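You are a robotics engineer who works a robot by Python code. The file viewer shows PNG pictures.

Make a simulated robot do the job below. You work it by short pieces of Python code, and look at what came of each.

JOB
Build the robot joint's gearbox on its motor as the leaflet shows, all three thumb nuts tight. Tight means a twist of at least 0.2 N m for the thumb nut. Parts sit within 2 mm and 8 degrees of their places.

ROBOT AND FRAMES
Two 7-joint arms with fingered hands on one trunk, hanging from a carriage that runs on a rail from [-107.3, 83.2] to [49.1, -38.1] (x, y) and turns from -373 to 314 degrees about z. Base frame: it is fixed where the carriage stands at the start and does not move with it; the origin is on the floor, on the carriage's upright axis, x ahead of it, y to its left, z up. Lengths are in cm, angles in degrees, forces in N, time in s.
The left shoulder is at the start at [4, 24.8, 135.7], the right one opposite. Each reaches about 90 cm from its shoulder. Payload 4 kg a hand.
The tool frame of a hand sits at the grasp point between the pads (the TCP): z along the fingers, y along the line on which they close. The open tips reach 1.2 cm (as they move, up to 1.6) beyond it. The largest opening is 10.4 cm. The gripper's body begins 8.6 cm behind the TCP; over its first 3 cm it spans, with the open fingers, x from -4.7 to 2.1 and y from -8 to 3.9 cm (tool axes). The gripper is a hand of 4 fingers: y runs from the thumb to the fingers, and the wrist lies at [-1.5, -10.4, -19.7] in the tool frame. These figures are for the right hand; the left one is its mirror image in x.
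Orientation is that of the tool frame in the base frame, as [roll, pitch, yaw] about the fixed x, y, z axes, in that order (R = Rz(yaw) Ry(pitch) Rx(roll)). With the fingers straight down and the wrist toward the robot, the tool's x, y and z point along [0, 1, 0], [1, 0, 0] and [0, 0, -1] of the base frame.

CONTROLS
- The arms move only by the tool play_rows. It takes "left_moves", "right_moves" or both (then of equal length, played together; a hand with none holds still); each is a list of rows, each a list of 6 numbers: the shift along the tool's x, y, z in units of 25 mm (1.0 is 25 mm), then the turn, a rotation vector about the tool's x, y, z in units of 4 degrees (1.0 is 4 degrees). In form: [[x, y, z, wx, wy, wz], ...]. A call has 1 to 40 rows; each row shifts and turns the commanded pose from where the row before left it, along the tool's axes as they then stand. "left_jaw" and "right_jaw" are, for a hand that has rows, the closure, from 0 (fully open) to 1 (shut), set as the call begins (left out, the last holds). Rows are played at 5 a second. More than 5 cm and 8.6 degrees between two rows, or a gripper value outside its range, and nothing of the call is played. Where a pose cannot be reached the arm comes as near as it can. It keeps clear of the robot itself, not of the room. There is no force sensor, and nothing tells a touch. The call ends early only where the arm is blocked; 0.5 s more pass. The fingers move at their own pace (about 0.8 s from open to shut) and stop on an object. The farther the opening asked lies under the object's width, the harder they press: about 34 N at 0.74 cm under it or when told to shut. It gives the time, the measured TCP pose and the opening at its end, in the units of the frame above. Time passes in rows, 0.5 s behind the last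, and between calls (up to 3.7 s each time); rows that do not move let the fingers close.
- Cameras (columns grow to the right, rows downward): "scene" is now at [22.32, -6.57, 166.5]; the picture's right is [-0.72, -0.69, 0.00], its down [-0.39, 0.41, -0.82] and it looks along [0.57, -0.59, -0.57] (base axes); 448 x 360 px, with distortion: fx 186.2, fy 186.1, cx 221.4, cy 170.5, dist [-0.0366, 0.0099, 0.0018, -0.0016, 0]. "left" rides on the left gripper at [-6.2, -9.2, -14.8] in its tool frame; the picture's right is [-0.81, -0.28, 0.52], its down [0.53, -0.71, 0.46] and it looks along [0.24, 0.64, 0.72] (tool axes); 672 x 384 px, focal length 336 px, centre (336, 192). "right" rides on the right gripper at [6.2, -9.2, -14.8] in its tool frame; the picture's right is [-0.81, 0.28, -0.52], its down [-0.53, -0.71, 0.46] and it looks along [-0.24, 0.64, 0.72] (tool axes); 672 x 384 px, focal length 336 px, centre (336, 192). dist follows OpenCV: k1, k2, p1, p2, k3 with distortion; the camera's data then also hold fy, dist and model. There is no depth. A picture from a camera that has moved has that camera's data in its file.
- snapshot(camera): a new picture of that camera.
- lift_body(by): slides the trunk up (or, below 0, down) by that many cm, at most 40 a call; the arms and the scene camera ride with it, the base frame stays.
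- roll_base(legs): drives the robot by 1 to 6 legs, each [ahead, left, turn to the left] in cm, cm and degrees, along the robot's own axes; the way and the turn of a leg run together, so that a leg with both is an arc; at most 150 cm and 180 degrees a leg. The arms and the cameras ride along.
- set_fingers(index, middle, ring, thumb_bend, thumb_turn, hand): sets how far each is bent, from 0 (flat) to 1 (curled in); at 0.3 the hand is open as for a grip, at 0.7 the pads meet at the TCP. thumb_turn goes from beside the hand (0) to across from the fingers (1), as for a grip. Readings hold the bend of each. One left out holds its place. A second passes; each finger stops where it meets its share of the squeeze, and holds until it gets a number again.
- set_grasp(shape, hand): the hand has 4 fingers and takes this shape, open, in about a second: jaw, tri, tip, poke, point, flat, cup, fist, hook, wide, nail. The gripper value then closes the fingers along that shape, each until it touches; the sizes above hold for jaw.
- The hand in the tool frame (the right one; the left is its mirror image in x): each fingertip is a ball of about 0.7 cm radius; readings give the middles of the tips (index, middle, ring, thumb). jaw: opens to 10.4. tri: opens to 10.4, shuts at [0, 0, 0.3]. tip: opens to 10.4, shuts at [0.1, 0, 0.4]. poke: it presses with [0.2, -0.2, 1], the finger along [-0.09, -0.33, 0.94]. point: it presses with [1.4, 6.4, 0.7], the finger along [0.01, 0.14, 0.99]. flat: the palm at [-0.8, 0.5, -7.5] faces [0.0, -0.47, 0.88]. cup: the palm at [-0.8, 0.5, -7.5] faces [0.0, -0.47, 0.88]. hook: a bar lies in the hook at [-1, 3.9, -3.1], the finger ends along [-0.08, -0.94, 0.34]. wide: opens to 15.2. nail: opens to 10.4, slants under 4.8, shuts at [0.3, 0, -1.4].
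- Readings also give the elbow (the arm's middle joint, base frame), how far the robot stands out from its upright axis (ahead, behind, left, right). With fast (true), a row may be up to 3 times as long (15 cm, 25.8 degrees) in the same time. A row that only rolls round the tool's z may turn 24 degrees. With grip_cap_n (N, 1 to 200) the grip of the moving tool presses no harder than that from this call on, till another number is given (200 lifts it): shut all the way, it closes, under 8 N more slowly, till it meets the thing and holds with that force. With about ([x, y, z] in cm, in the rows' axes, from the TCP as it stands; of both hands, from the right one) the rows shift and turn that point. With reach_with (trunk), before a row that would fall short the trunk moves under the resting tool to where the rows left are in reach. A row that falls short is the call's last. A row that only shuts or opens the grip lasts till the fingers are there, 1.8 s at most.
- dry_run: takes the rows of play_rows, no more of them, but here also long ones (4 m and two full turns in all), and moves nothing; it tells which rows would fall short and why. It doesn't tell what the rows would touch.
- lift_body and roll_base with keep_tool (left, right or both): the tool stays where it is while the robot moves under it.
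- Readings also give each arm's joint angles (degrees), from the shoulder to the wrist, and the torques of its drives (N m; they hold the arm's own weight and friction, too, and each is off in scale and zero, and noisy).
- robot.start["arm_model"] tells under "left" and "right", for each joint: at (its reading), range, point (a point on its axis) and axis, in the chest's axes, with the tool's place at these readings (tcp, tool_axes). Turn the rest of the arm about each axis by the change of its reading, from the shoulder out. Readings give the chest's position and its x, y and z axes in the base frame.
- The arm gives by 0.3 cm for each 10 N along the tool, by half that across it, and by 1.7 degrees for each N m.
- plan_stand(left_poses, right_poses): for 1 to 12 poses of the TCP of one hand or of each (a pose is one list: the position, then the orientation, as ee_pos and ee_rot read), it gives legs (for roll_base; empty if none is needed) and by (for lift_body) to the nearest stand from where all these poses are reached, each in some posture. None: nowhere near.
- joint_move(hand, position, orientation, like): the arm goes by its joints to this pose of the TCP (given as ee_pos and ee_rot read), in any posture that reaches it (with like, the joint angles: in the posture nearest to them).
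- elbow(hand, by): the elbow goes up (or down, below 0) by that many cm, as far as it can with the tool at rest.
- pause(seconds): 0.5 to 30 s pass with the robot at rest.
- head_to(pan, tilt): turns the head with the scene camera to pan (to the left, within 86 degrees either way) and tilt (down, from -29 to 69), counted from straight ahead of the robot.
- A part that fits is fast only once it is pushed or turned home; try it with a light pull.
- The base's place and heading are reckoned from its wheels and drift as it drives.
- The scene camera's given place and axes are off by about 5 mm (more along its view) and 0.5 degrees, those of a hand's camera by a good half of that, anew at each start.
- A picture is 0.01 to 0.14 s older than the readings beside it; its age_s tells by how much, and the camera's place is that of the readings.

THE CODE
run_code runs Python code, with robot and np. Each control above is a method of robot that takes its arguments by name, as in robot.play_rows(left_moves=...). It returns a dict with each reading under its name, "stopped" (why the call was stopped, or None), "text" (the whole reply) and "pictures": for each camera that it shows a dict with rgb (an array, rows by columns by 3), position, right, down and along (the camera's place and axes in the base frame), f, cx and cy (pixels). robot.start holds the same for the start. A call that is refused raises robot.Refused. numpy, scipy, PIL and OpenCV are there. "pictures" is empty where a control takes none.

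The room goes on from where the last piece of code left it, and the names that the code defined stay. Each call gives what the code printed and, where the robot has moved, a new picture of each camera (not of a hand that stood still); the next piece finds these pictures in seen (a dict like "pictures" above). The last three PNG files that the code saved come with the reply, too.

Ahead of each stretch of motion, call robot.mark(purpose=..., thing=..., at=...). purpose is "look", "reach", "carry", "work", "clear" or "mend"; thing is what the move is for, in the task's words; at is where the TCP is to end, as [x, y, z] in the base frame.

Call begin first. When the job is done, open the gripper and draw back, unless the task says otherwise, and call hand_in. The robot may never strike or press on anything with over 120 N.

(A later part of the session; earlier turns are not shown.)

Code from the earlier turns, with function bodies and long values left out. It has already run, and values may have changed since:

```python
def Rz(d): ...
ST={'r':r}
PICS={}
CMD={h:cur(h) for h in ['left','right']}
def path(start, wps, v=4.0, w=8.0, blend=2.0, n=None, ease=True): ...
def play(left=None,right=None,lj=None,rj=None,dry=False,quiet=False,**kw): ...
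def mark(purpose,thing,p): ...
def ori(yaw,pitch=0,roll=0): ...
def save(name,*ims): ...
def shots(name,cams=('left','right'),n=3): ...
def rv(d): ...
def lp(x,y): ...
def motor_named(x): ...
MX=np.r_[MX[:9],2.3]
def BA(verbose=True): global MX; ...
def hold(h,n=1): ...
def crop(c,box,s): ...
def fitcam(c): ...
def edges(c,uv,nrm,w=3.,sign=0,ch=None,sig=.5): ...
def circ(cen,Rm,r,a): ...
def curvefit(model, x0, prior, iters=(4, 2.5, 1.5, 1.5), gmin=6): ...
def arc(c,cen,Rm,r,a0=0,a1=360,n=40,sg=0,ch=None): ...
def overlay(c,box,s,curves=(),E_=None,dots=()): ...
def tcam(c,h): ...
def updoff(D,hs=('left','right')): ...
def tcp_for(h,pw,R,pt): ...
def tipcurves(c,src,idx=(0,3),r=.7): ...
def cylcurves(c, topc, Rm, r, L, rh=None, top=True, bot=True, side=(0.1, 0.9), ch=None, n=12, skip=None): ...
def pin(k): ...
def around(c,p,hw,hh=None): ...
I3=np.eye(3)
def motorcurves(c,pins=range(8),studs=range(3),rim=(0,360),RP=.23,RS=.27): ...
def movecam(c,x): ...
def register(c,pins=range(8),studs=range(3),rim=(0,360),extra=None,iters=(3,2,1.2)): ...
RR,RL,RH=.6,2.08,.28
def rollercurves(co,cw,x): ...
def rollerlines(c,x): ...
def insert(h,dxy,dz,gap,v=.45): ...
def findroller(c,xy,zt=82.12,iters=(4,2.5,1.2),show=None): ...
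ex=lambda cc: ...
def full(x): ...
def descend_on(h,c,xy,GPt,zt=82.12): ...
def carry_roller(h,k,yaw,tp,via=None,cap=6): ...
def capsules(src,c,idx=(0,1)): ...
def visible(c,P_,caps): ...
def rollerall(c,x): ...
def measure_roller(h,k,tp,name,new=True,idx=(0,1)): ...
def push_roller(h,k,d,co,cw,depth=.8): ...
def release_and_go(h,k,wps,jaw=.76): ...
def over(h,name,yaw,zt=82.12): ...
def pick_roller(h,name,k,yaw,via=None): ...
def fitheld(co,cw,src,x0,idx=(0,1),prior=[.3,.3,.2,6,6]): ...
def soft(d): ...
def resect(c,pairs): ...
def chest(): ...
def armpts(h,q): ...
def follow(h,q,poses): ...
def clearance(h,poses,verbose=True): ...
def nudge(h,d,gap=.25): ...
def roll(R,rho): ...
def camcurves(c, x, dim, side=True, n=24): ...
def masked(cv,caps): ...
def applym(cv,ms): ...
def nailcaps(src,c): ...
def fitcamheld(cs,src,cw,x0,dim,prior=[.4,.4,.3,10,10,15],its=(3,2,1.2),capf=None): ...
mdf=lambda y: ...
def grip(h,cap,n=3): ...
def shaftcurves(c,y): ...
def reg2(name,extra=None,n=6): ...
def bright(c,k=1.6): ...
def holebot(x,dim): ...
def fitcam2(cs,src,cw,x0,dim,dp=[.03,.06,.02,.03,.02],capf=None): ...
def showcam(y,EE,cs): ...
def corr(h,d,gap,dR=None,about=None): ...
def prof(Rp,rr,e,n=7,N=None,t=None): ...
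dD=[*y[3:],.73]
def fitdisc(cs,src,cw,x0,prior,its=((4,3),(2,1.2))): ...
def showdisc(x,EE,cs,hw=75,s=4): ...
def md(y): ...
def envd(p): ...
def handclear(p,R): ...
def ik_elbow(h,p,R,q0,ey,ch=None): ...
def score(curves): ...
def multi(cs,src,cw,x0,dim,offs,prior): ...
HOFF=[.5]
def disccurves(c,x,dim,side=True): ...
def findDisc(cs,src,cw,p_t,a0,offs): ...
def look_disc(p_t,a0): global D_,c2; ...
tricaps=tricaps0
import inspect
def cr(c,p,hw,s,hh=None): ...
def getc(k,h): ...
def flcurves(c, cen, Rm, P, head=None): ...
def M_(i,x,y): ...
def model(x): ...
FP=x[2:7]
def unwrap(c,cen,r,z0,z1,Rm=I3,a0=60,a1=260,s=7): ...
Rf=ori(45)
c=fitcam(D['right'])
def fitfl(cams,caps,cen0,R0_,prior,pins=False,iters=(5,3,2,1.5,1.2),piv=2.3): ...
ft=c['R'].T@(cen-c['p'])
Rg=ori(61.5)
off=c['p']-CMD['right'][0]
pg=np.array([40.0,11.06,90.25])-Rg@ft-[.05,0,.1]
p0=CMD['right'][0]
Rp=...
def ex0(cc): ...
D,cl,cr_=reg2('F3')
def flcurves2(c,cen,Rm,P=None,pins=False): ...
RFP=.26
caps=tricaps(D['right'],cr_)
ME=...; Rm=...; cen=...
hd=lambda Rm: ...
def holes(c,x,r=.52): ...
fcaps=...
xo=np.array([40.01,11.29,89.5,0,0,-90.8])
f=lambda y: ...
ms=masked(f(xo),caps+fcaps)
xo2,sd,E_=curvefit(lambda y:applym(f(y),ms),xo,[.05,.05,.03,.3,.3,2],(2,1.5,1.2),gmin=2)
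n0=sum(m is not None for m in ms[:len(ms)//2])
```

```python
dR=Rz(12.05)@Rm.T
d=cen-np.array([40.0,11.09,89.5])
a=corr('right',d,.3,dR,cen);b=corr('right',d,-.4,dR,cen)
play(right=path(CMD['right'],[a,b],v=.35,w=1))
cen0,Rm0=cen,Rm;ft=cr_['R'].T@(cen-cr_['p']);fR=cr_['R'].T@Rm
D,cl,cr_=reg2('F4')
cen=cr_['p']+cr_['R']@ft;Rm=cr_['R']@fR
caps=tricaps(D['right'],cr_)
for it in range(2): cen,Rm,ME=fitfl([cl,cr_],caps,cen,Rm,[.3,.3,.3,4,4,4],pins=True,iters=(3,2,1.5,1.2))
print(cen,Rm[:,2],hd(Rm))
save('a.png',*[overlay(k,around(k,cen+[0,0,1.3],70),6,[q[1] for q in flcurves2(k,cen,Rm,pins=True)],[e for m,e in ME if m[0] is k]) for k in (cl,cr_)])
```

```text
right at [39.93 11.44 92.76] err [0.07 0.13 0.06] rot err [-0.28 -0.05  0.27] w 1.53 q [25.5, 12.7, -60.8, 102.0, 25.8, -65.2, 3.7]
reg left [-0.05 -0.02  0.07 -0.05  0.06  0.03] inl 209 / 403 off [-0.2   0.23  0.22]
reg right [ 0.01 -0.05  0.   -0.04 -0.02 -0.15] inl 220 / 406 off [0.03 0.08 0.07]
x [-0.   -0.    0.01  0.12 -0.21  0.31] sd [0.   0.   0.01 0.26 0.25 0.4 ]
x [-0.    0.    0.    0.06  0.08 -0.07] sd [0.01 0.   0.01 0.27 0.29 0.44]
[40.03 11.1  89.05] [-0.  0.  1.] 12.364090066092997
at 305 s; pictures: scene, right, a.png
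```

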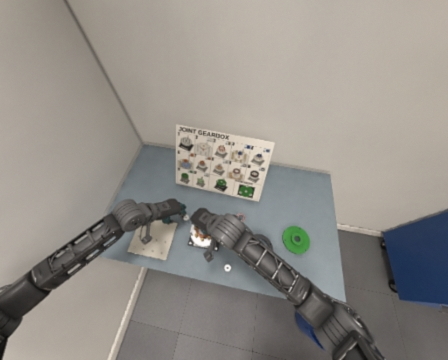

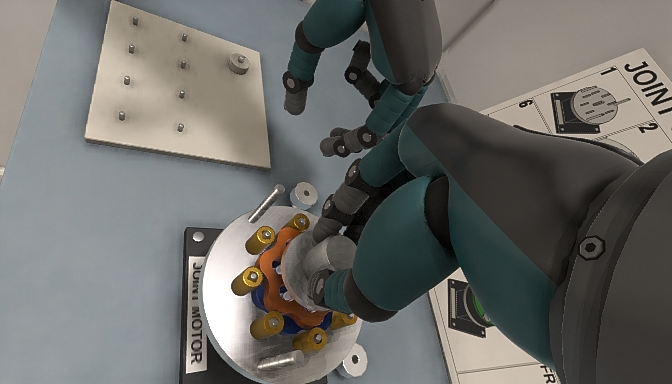

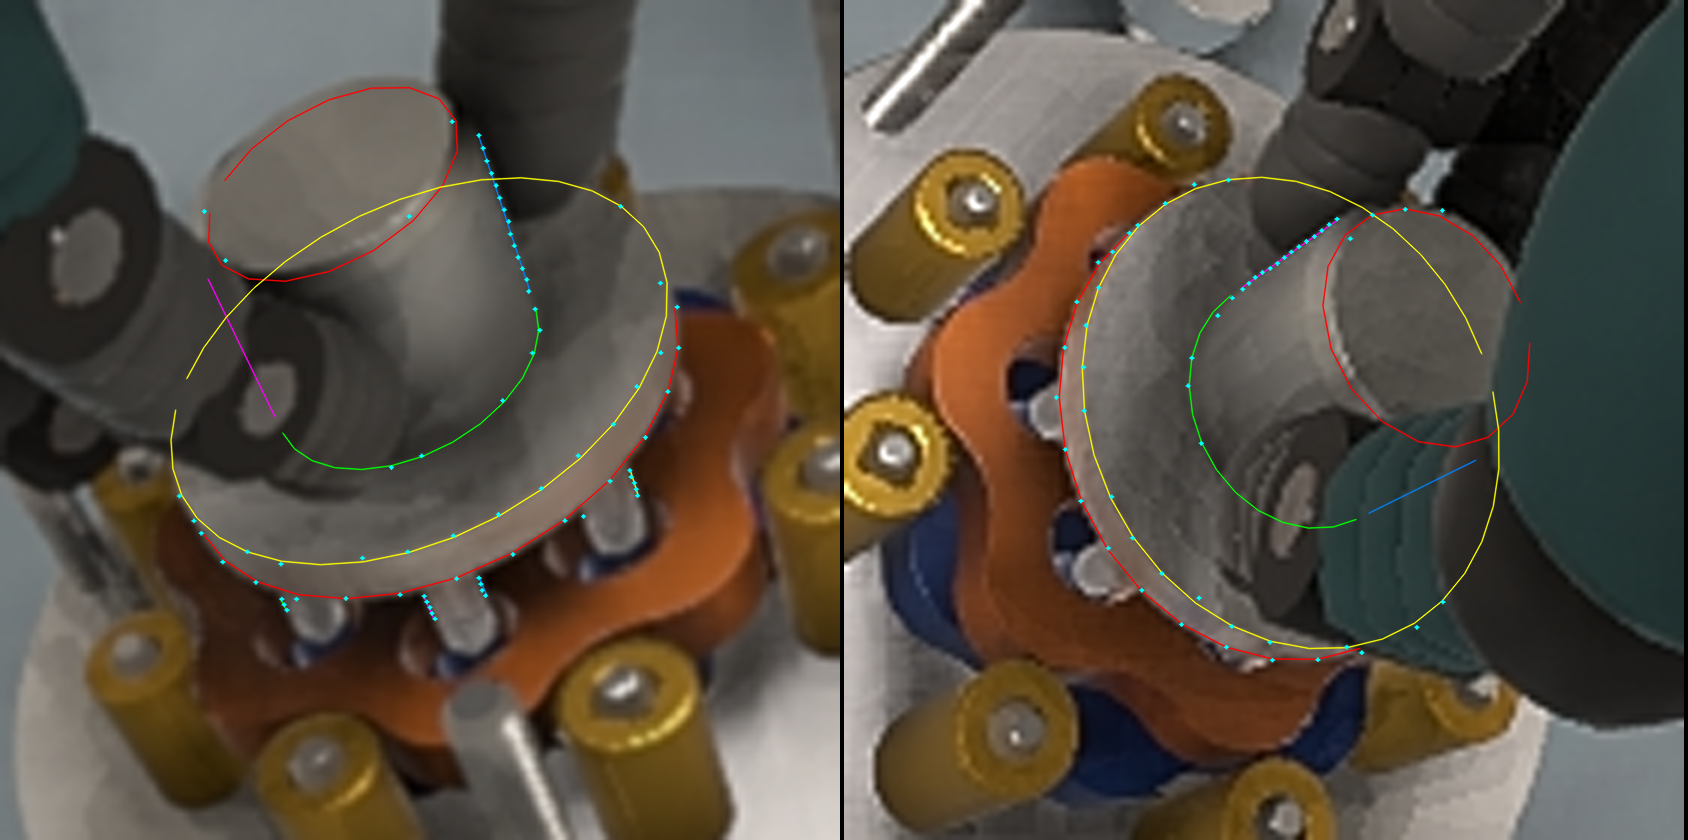

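```python
d=cen-np.array([40.0,11.06,88.0])
b=corr('right',d,0.0,Rz(-.2),cen)
play(right=path(CMD['right'],[b],v=.3,w=1))
def meas(name):
    global D,cl,cr_,cen,Rm,ft,fR
    D,cl,cr_=reg2(name)
    cen=cr_['p']+cr_['R']@ft;Rm=cr_['R']@fR
    caps=tricaps(D['right'],cr_)
    for it in range(2): cen,Rm,ME=fitfl([cl,cr_],caps,cen,Rm,[.3,.3,.3,4,4,.5],pins=False,iters=(3,2,1.5,1.2))
    print(cen,Rm[:,2],hd(Rm))
    save('a.png',*[overlay(k,around(k,cen+[0,0,1.3],70),6,[q[1] for q in flcurves2(k,cen,Rm)],[e for m,e in ME if m[0] is k]) for k in (cl,cr_)])
meas('F5')
```

```text
right at [39.74 11.28 91.93] err [-0.12 -0.01  0.28] rot err [ 0.03 -0.11  0.07] w 1.21 q [24.8, 12.8, -60.9, 101.4, 25.1, -63.8, 3.9]
reg left [-0.02 -0.03  0.01 -0.19  0.05  0.03] inl 197 / 403 off [-0.21  0.22  0.14]
reg right [ 0.07  0.14  0.01  0.08 -0.15  0.02] inl 213 / 409 off [-0.06  0.15  0.25]
x [ 0.12 -0.1  -0.22  0.28  1.2   0.01] sd [0.01 0.01 0.01 0.33 0.43 0.5 ]
x [-0.    0.    0.02 -0.36 -1.12  0.01] sd [0.01 0.   0.01 0.38 0.49 0.5 ]
[40.05 11.07 87.97] [ 0. -0.  1.] 11.799463187475702
at 307 s; pictures: scene, right, a.png
```

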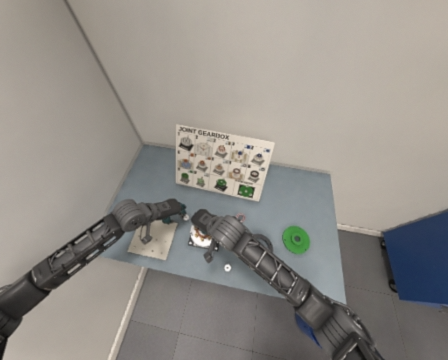

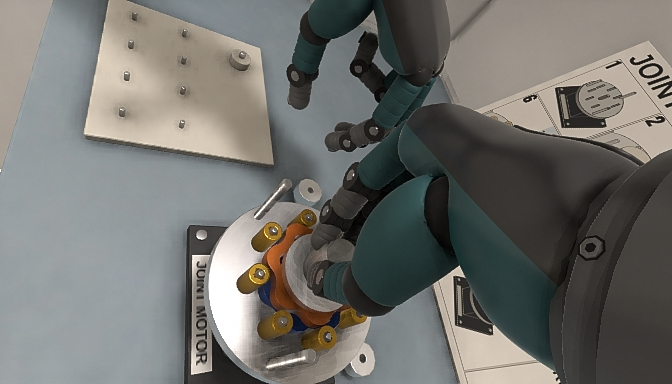

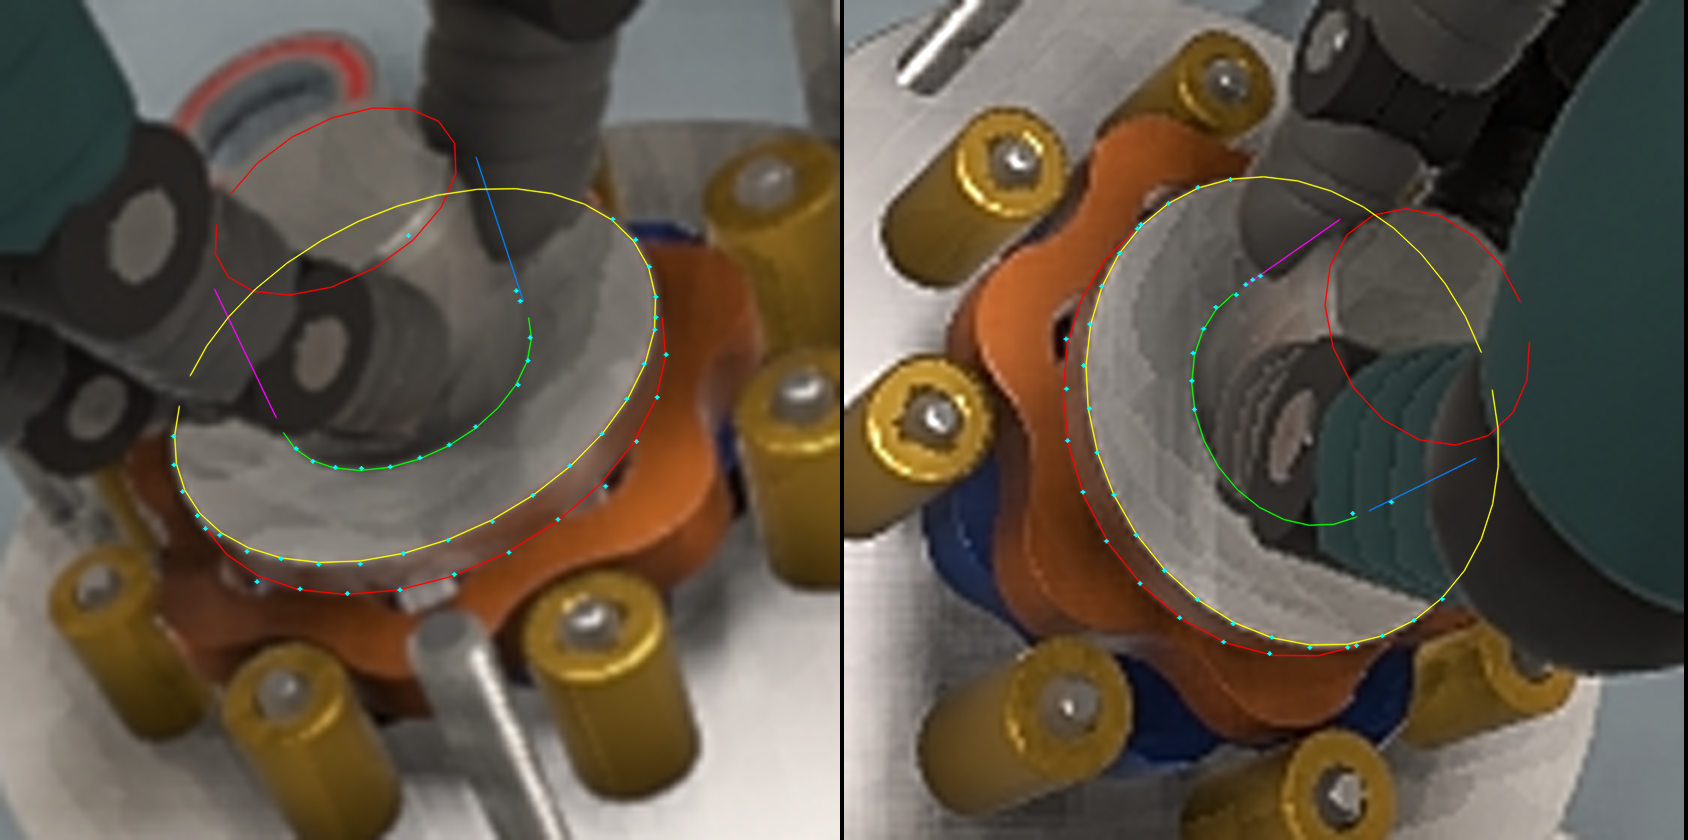

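```python
c1=fitcam(PICS['F1']['right']);c2=fitcam(PICS['F2']['right']);c3=fitcam(PICS['F1']['left'])
B0=np.array([50.5,-2.62,80.78])
def bearcurves(c,topc,Rm,ro=1.85,ri=1.25,T=.7):
    topc=np.array(topc,float)
    v=Rm.T@(c['position']-topc);a0=np.degrees(np.arctan2(v[1],v[0]))
    return cylcurves(c,topc,Rm,ro,T,side=None,n=16)+[arc(c,topc,Rm,ri,a0-80,a0+80,12)]
def sealcurves(c,topc,Rm,r1,r2): return [arc(c,topc,Rm,r1,0,350,36),arc(c,topc,Rm,r2,0,350,36)]
x,sd,E_=curvefit(lambda x:sum([bearcurves(c,x[:3],I3,x[3],x[4],x[2]-80.05)+sealcurves(c,x[:3],I3,x[5],x[6]) for c in (c1,c2)],[]),[*B0,1.85,1.25,1.38,1.7],[.3,.3,.05,.1,.1,.1,.1],(3,2,1.2,1),gmin=4)
print(x,sd);BX=x
save('a.png',*[overlay(c,around(c,B0,40),7,[k[1] for k in bearcurves(c,x[:3],I3,x[3],x[4],x[2]-80.05)+sealcurves(c,x[:3],I3,x[5],x[6])]) for c in (c1,c2,c3)])
save('b.png',crop(PICS['F1']['left'],(130,0,400,150),6))
save('c.png',crop(PICS['F2']['right'],(320,0,640,150),5))
```

```text
[50.44 -2.66 80.78  1.96  1.38  1.4   1.68] [0.01 0.01 0.02 0.01 0.01 0.01 0.01]
at 307 s; pictures: a.png, b.png, c.png
```

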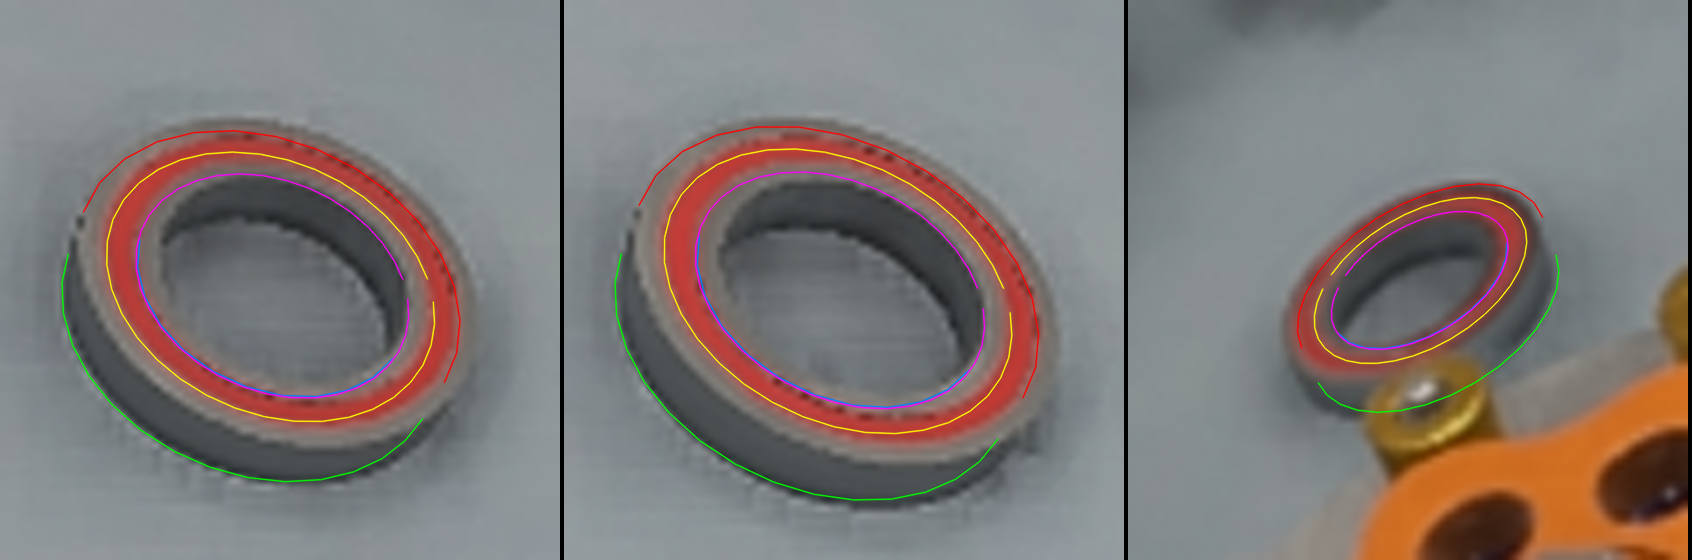

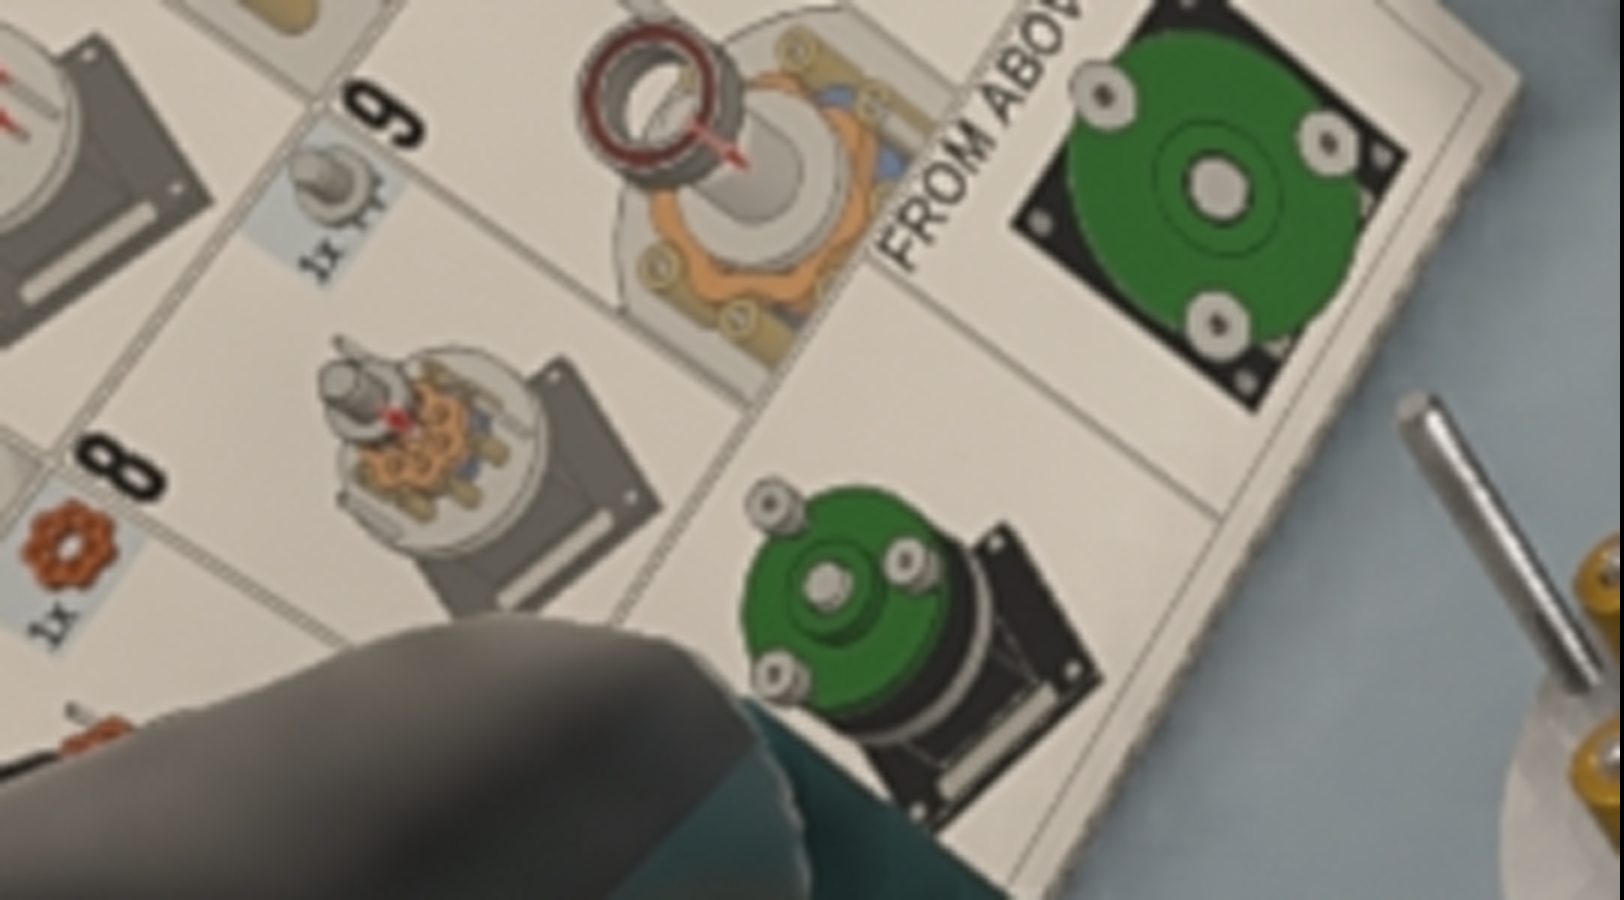

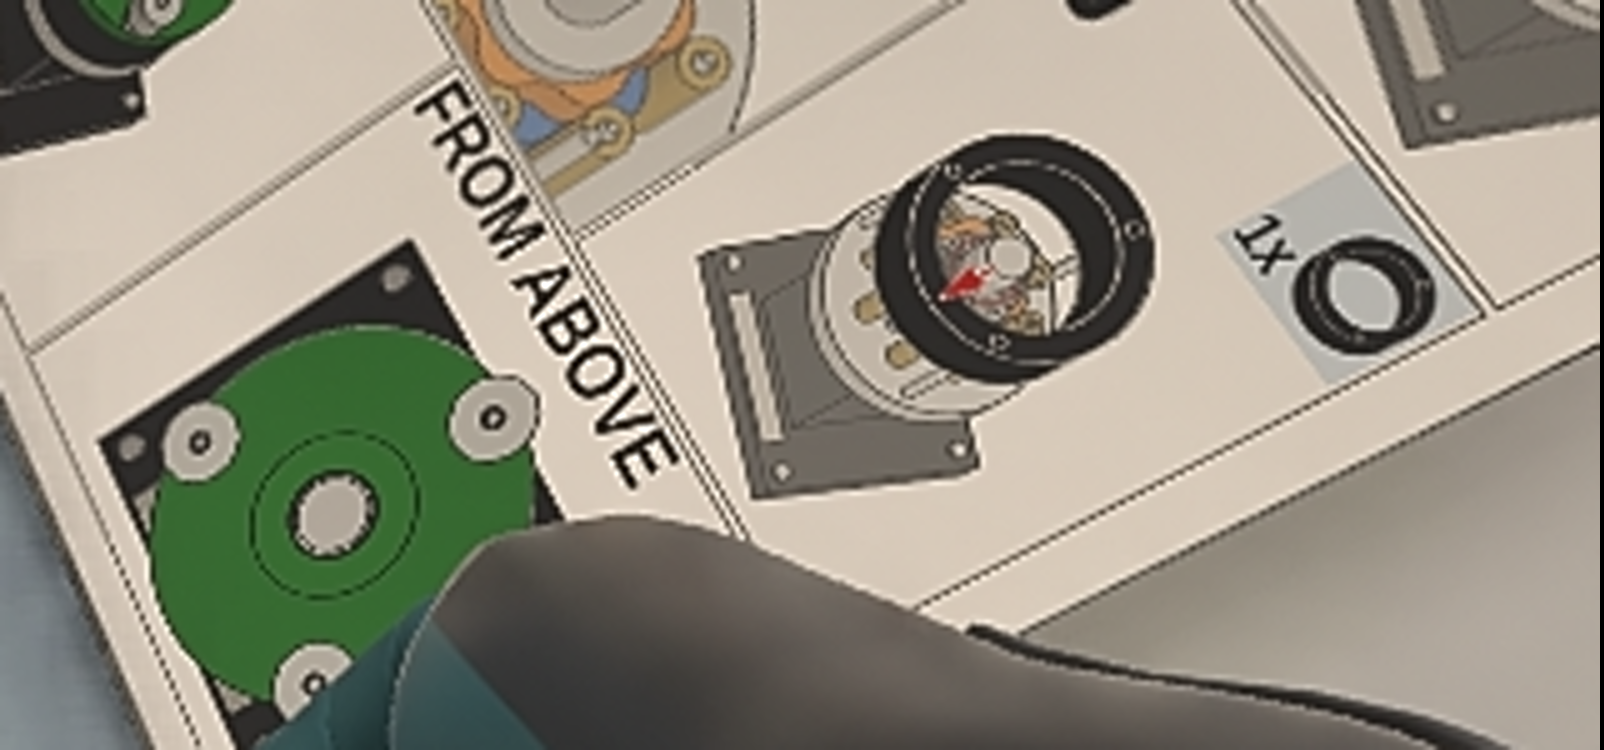

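```python
def redimg(c):
    a=c['rgb'].astype(float);r=np.clip((a[...,0]-a[...,1])*1.8,0,255)
    return dict(c,rgb=np.repeat(r[...,None],3,2).astype(np.uint8))
r1,r2,r3=redimg(c1),redimg(c2),redimg(c3)
def seal(c,topc,Rm,ri,ro): return [arc(c,topc,Rm,ri,0,350,36,SG),arc(c,topc,Rm,ro,0,350,36,-SG)]
for SG in (1,-1):
    x,sd,E_=curvefit(lambda x:sum([seal(c,[x[0],x[1],x[2]],I3,x[3],x[4]) for c in (r1,r2)],[]),[50.53,-2.62,80.78,1.45,1.78],[.3,.3,.03,.1,.1],(3,2,1.2,1),gmin=4)
    print(SG,x,sd)
    if x[4]>x[3]+.15: BX=x;SGk=SG
SG=SGk
x2,sd,E_=curvefit(lambda x:sum([cylcurves(c,[*BX[:2],x[0]],I3,x[1],x[2],side=None,n=16)+[arc(c,[*BX[:2],x[0]],I3,x[3],-80,80,12)] for c in (c1,c2)],[]),[80.78,1.95,.73,1.27],[.02,.1,.1,.1],(1.5,1.2,1),gmin=4)
print(x2)
save('a.png',*[overlay(c,around(c,B0,40),7,[k[1] for k in bearcurves(c,BX[:3],I3,x2[1],x2[3],x2[2])+seal(c,BX[:3],I3,BX[3],BX[4])]) for c in (c1,c2,c3)])
```

```text
1 [50.59 -2.59 80.75  1.53  1.82] [0.01 0.02 0.03 0.   0.01]
-1 [50.58 -2.61 80.76  1.45  1.53] [0.02 0.02 0.03 0.1  0.  ]
[80.77  2.06  0.81  1.28]
at 307 s; pictures: a.png
```

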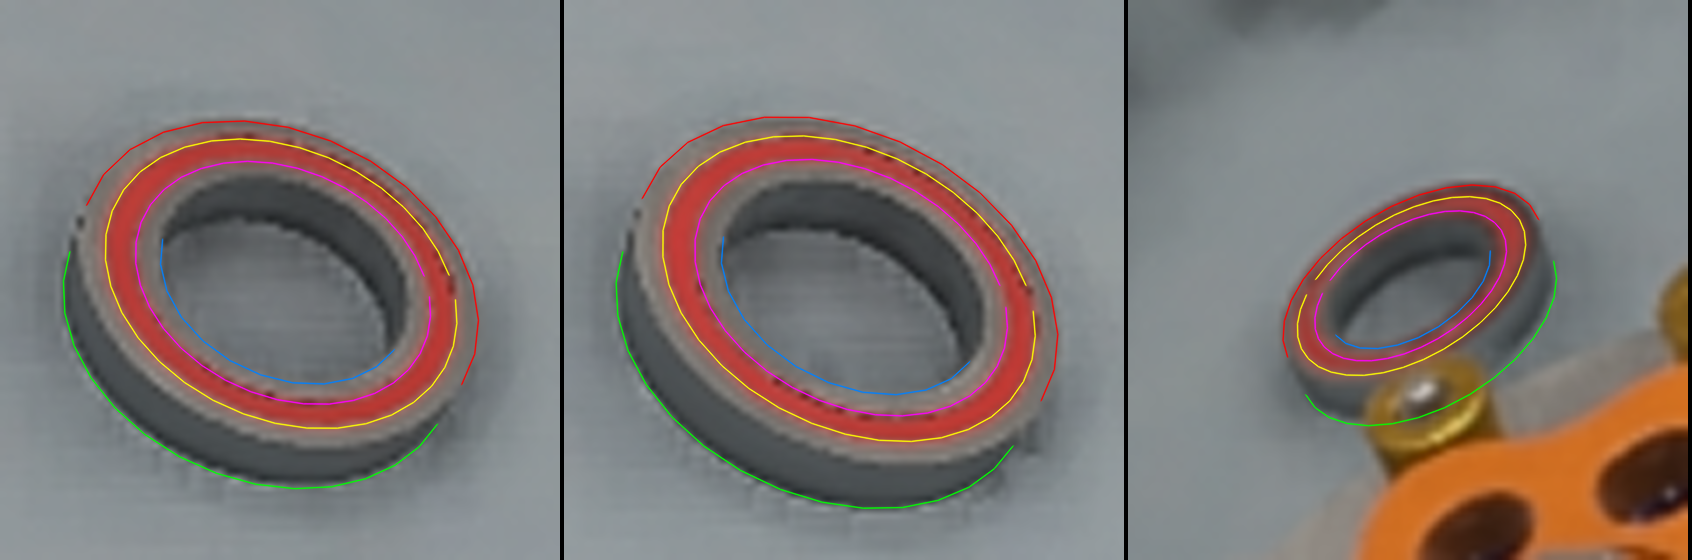

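```python
BC=np.array([50.59,-2.59,80.8]);Rb=ori(30)
p0,R0_=CMD['right']
mark('clear','output flange',p0+[0,0,3])
play(right=[(p0+[0,0,.1],R0_)]*2,rj=.6,quiet=True)
mark('reach','bearing',BC)
Rp=path(CMD['right'],[(p0+[0,0,3],R0_,2),((45,3,95.5),ori(45)),(BC+[-.5,.8,7],ori(32)),(BC+[0,0,4],Rb,2.5)],v=3.5)
clearance('right',Rp)
play(right=Rp)
ST['r']=robot.set_grasp(shape='nail',hand='right')
pb=tcp_for('right',BC,Rb,[.2,0,-1.35]);print(pb)
play(right=path(CMD['right'],[(pb+[0,0,1.2],Rb)],v=1.5),rj=.505,grip_cap_n=8)
D=shots('G1',n=5);cr_=fitcam(D['right']);cl=fitcam(D['left']);T=D['right']['tips'];print(T,ST['r']['right_gripper_width'])
tw=np.array([cr_['p']+cr_['R']@t for t in T]);print(tw,(tw[0]+tw[3])/2)
r1=redimg(cr_)
save('a.png',overlay(cr_,around(cr_,BC,90),5,[k[1] for k in seal(cr_,BC-[0,0,.04],I3,1.53,1.82)],dots=tw),crop(cl,around(cl,[40,11,90],90),5))
```

```text
ik err 0.01 max elbow y -29.4 max wrist y 1.3 end q [ 20.  19. -48.  91.  16. -55.  19.]
right at [50.64 -2.54 84.84] err [0.05 0.05 0.04] rot err [ 0.14 -0.04 -0.  ] w 4.13 q [19.7, 18.8, -47.9, 90.7, 16.2, -55.1, 18.3]
[50.63 -2.72 79.41]
right at [50.68 -2.8  80.78] err [ 0.05 -0.08  0.17] rot err [0.09 0.05 0.  ] w 5.11 q [19.0, 17.1, -48.6, 83.6, 15.1, -48.7, 17.4]
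[[ 0.05  3.22 -1.04]
 [-0.82 -0.39 -4.68]
 [-2.48 -0.7  -5.66]
 [-0.02 -3.24 -1.22]] 5.11
[[53.46 -1.1  81.74]
 [50.77 -3.67 85.38]
 [51.33 -5.27 86.35]
 [47.9  -4.4  81.92]] [50.68 -2.75 81.83]
at 313 s; pictures: scene, right, a.png
```

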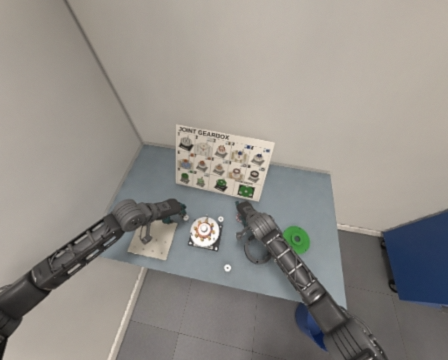

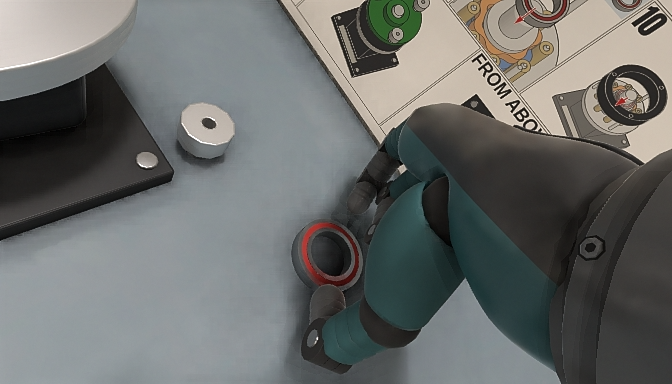

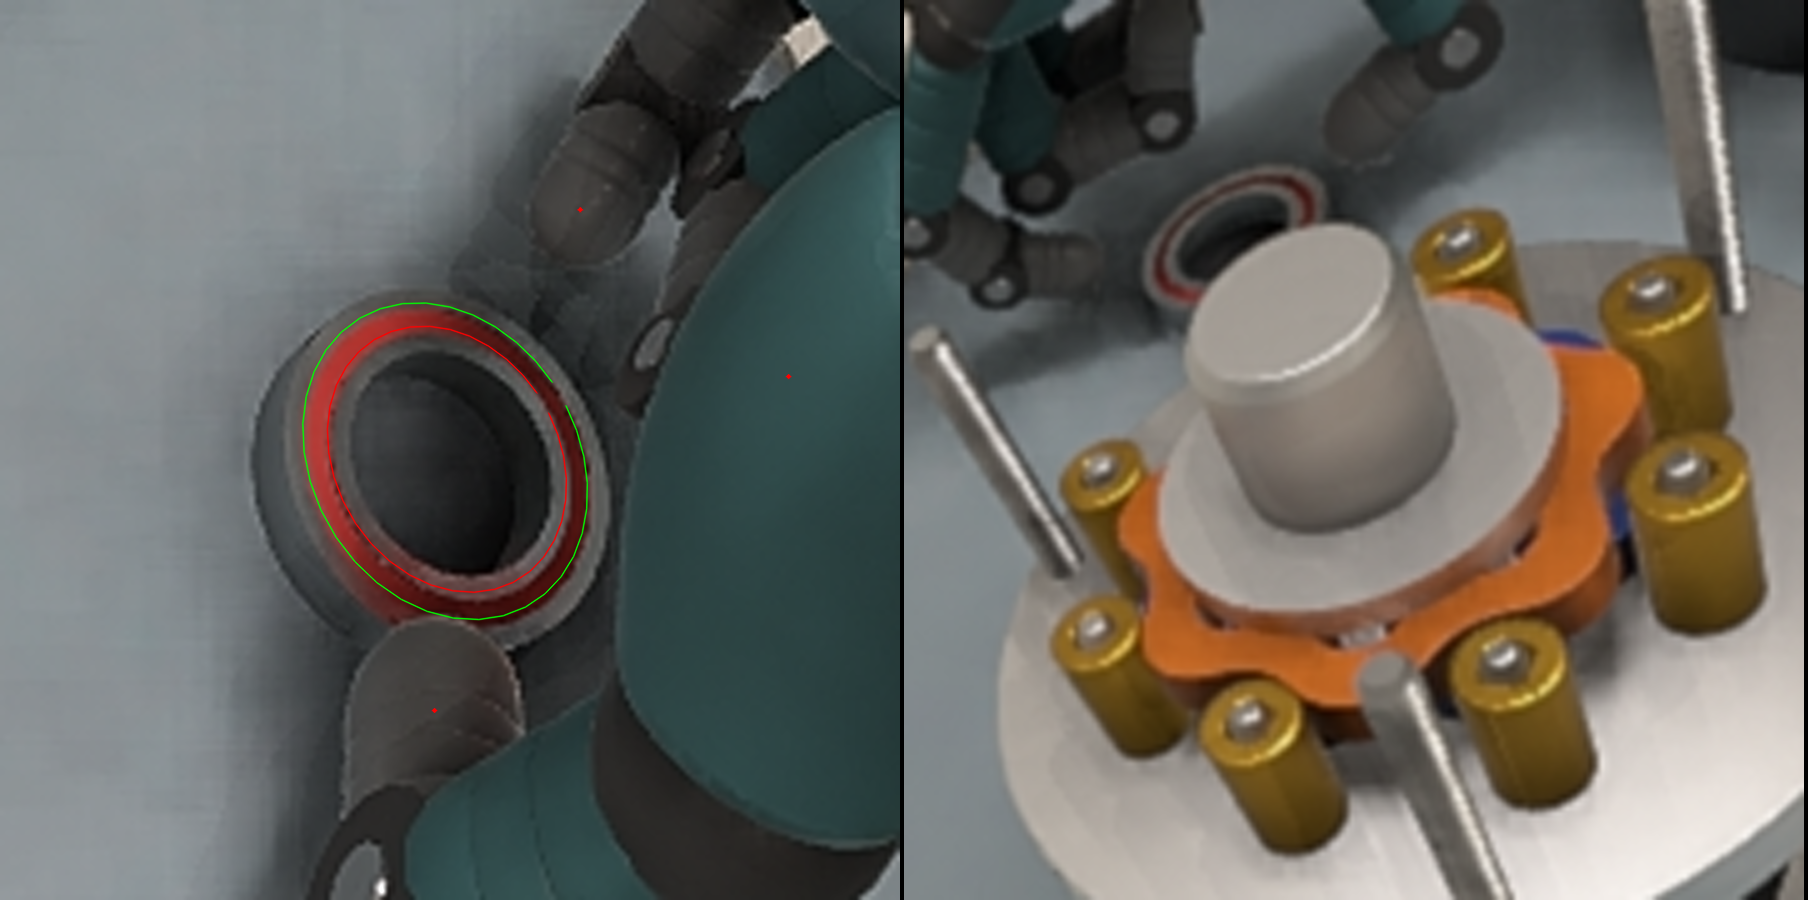

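```python
p0=CMD['right'][0];print(cr_['p']-p0)
pb=p0+[-.05,.09,79.3-cr_['p'][2]]
play(right=path(CMD['right'],[(pb+[0,0,.9],Rb),(pb,Rb)],v=.45),rj=.545,grip_cap_n=8)
print(ST['r']['right_fingertips'])
grip('right',9,3)
D=shots('G2',n=5);cr_=fitcam(D['right']);cl=fitcam(D['left']);T=D['right']['tips']
tw=np.array([cr_['p']+cr_['R']@t for t in T]);print(tw,(tw[0]+tw[3])/2)
save('a.png',overlay(cr_,around(cr_,BC,90),5,[k[1] for k in seal(cr_,BC-[0,0,.04],I3,1.53,1.82)],dots=tw),crop(cl,around(cl,BC,45),10))
```

```text
[ 0.06 -0.03  0.09]
right at [50.77 -2.64 79.35] err [ 0.19 -0.    0.14] rot err [ 0.14 -0.04 -0.  ] w 4.6 q [18.8, 16.3, -48.9, 81.3, 14.5, -46.8, 17.3]
[[0.02, 3.04, -1.49], [-0.91, -0.38, -4.72], [-2.52, -0.69, -5.54], [0.11, -3.1, -1.42]]
w 3.58 [[0.18, 2.54, -1.39], [-0.89, -0.38, -5.58], [-2.46, -0.58, -6.33], [0.2, -2.6, -1.55]]
[[52.78 -1.23 80.72]
 [50.78 -3.62 84.9 ]
 [51.39 -5.08 85.65]
 [48.32 -3.78 80.87]] [50.55 -2.5  80.8 ]
at 316 s; pictures: scene, right, a.png
```

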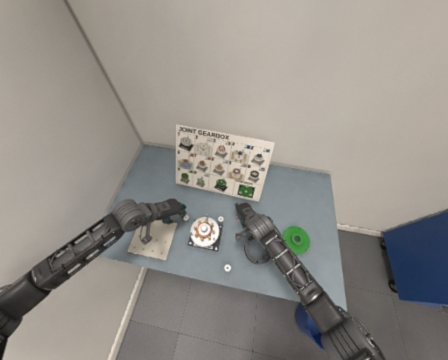

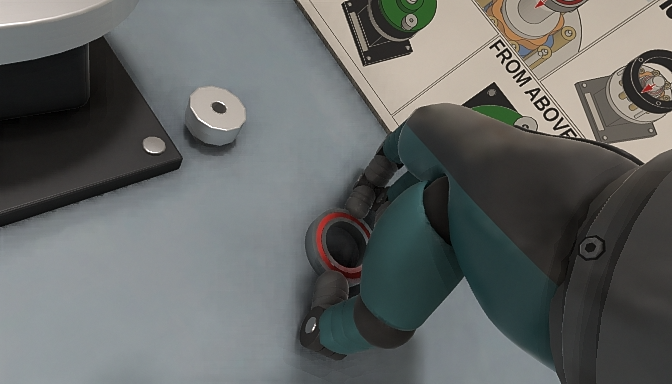

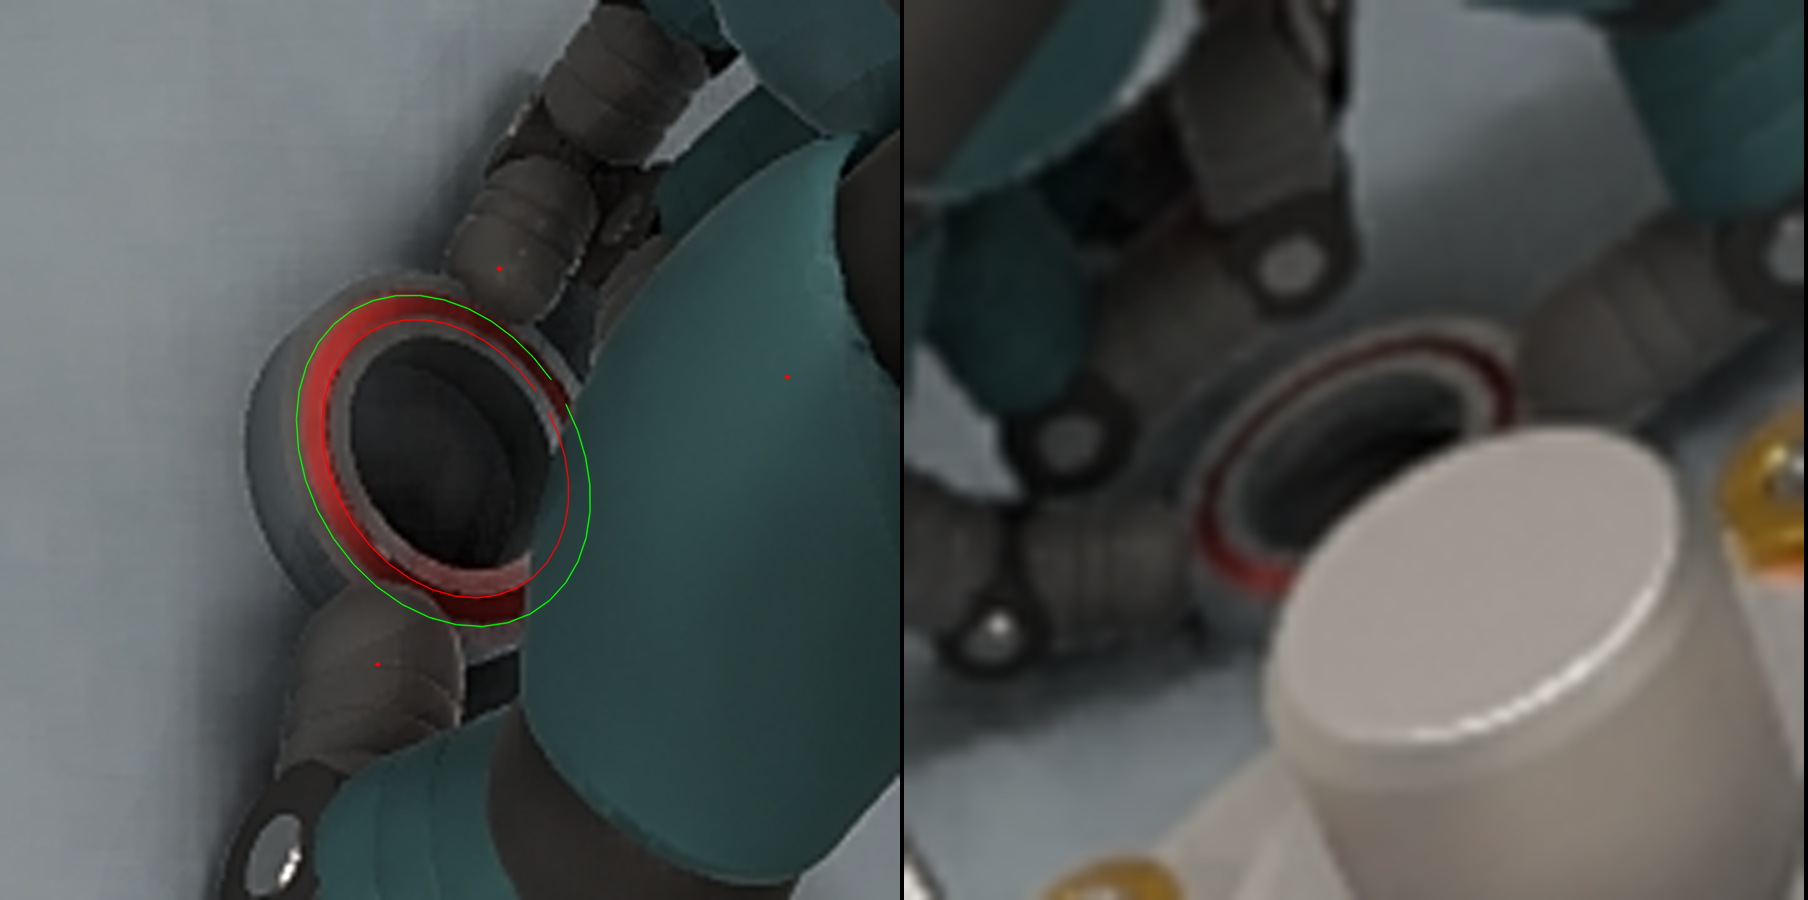

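```python
pbh=np.array([40.0,11.06,94.])
mark('carry','bearing',pbh-[0,0,2])
p0=CMD['right'][0]
play(right=path(CMD['right'],[(p0+[0,0,2.4],Rb)],v=.8))
D=shots('G3',n=5);cr_=fitcam(D['right']);cl=fitcam(D['left']);T=D['right']['tips'];print(T)
def fitbear(cs,caps,top0,R0_,prior,its=((5,3),(2,1.5,1.2))):
    rs=[redimg(c) for c in cs];x=np.zeros(5)
    def f(x):
        Rm=rv([x[3],x[4],0])@R0_;t=top0+x[:3]
        return sum([seal(r,t,Rm,1.53,1.82) for r in rs],[])
    for it in its:
        ms=masked(f(x),caps);x,sd,E_=curvefit(lambda y:applym(f(y),ms),x,prior,it,gmin=8)
    print(x,sd);return top0+x[:3],rv([x[3],x[4],0])@R0_,list(zip(applym(f(x),ms),E_))
def hcaps(src,c): 
    W_=lambda v:c['p']+c['R']@np.array(v)
    return nailcaps(src,c)+[(W_([-.3,-3.3,-6]),W_([0,-2.5,-9]),2.1)]
bt,bR,ME=fitbear([cr_],hcaps(D['right'],cr_),cr_['p']+cr_['R']@[.15,0,-1.45],I3,[.3,.3,.3,8,8])
print(bt,bR[:,2],cr_['R'].T@(bt-cr_['p']))
save('a.png',overlay(cr_,around(cr_,bt,90),5,[k[1] for k in seal(cr_,bt,bR,1.53,1.82)],[e for m,e in ME]),crop(cl,around(cl,bt,45),10))
```

```text
right at [50.76 -2.74 81.87] err [ 0.18 -0.11  0.26] rot err [ 0.14 -0.04 -0.  ] w 3.58 q [19.0, 17.4, -48.2, 85.6, 15.2, -50.5, 17.5]
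[[ 0.18  2.54 -1.39]
 [-0.86 -0.25 -5.86]
 [-2.54 -0.56 -6.46]
 [ 0.2  -2.6  -1.55]]
[-0.01 -0.07  0.08 -0.06  0.38] [0.15 0.02 0.19 0.91 0.83]
[50.67 -2.65 83.4 ] [0.01 0.   1.  ] [ 0.09 -0.04 -1.53]
at 317 s; pictures: scene, right, a.png
```

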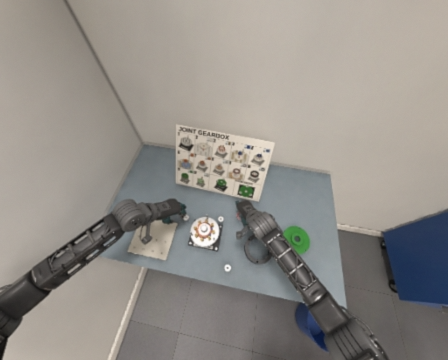

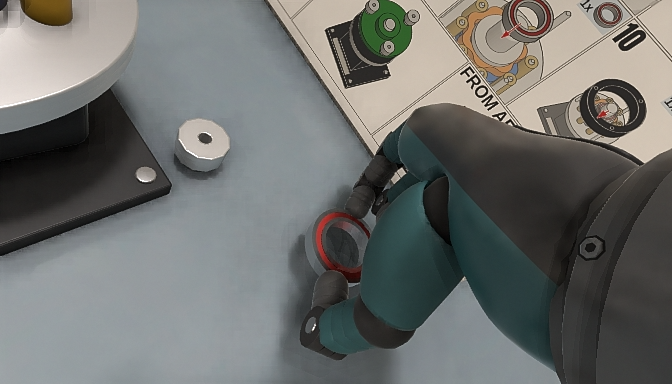

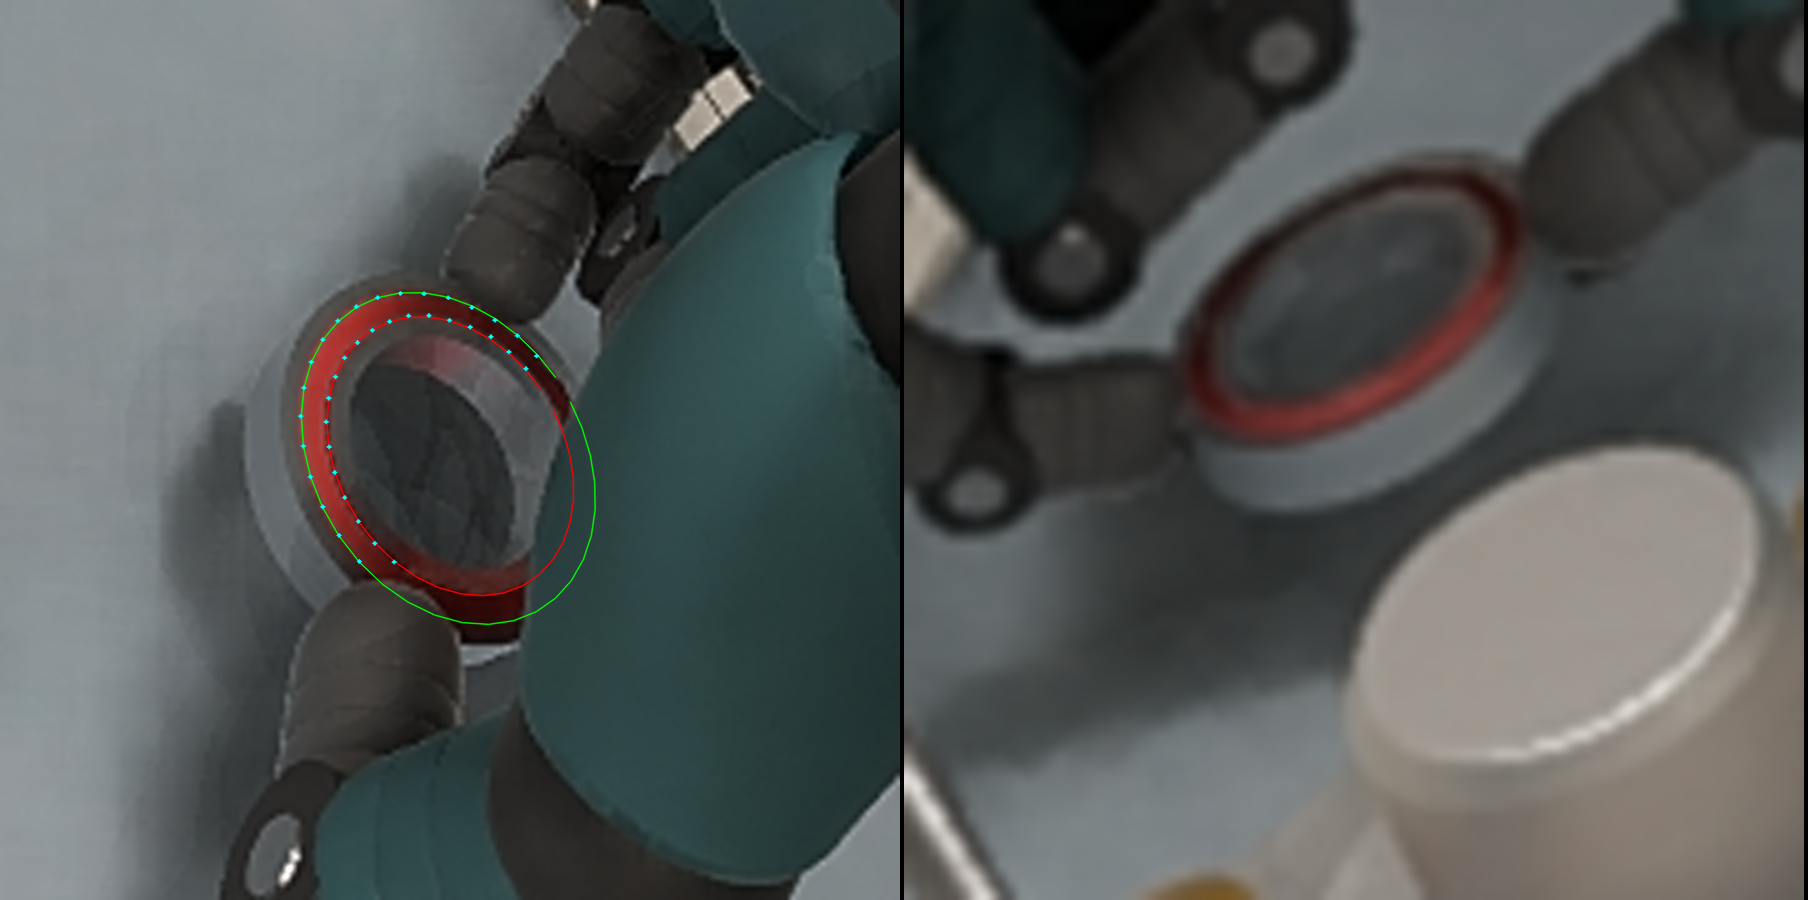

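```python
btool=np.array([.13,-.03,-1.48])
ph=np.array([40.02,11.07,93.65])-Rb@btool-[.02,0,.12]
p0=CMD['right'][0]
Rp=path(CMD['right'],[(p0+[0,0,6],Rb),((48.5,0,93),Rb),(ph+[1,-1.3,1.0],Rb),(ph,Rb,1)],v=2.6)
clearance('right',Rp)
play(right=Rp)
D,cl,cr_=reg2('G4');print(D['right']['tips'])
caps=hcaps(D['right'],cr_)
bt,bR,ME=fitbear([cl,cr_],caps,cr_['p']+cr_['R']@btool,I3,[.3,.3,.3,8,8])
print(bt,bR[:,2],cr_['R'].T@(bt-cr_['p']))
c0=register(PICS['G1']['left'],[],extra=ex0)[0]
fcen,fRm,ME2=fitfl([c0],[],np.array([40.02,11.07,87.97]),I3,[.1,.1,.1,1,1,.1],iters=(2,1.5,1.2));print(fcen,fRm[:,2])
save('a.png',*[overlay(k,around(k,bt-[0,0,1],80),5,[q[1] for q in seal(k,bt,bR,1.53,1.82)+flcurves2(k,fcen,fRm)]) for k in (cl,cr_)])
```

```text
ik err 0.01 max elbow y -25.6 max wrist y 4.5 end q [ 16.   6. -58. 103.  -2. -74.  32.]
right at [40.21 10.86 92.1 ] err [ 0.12 -0.11  0.05] rot err [-0.  0. -0.] w 3.57 q [16.7, 6.3, -58.3, 103.0, -1.1, -74.2, 32.0]
reg left [-0.01 -0.03  0.02 -0.18  0.1  -0.07] inl 209 / 403 off [-0.16  0.22  0.17]
reg right [ 0.07  0.04  0.02 -0.01 -0.04  0.05] inl 211 / 412 off [ 0.2  -0.02  0.09]
[[ 0.18  2.54 -1.39]
 [-0.86 -0.25 -5.86]
 [-2.54 -0.56 -6.46]
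 [ 0.2  -2.6  -1.55]]
[ 0.04 -0.03 -0.   -0.75  0.04] [0.01 0.01 0.01 0.21 0.21]
[40.24 11.01 93.62] [0.   0.01 1.  ] [ 0.08 -0.01 -1.48]
reg left [-0.01 -0.05  0.   -0.06 -0.02 -0.01] inl 222 / 403 off [-0.15  0.19  0.15]
x [-0.02  0.06  0.06  0.62  0.4   0.  ] sd [0.02 0.02 0.03 0.28 0.22 0.1 ]
[39.98 11.16 88.03] [ 0.01 -0.01  1.  ]
at 320 s; pictures: scene, right, a.png
```

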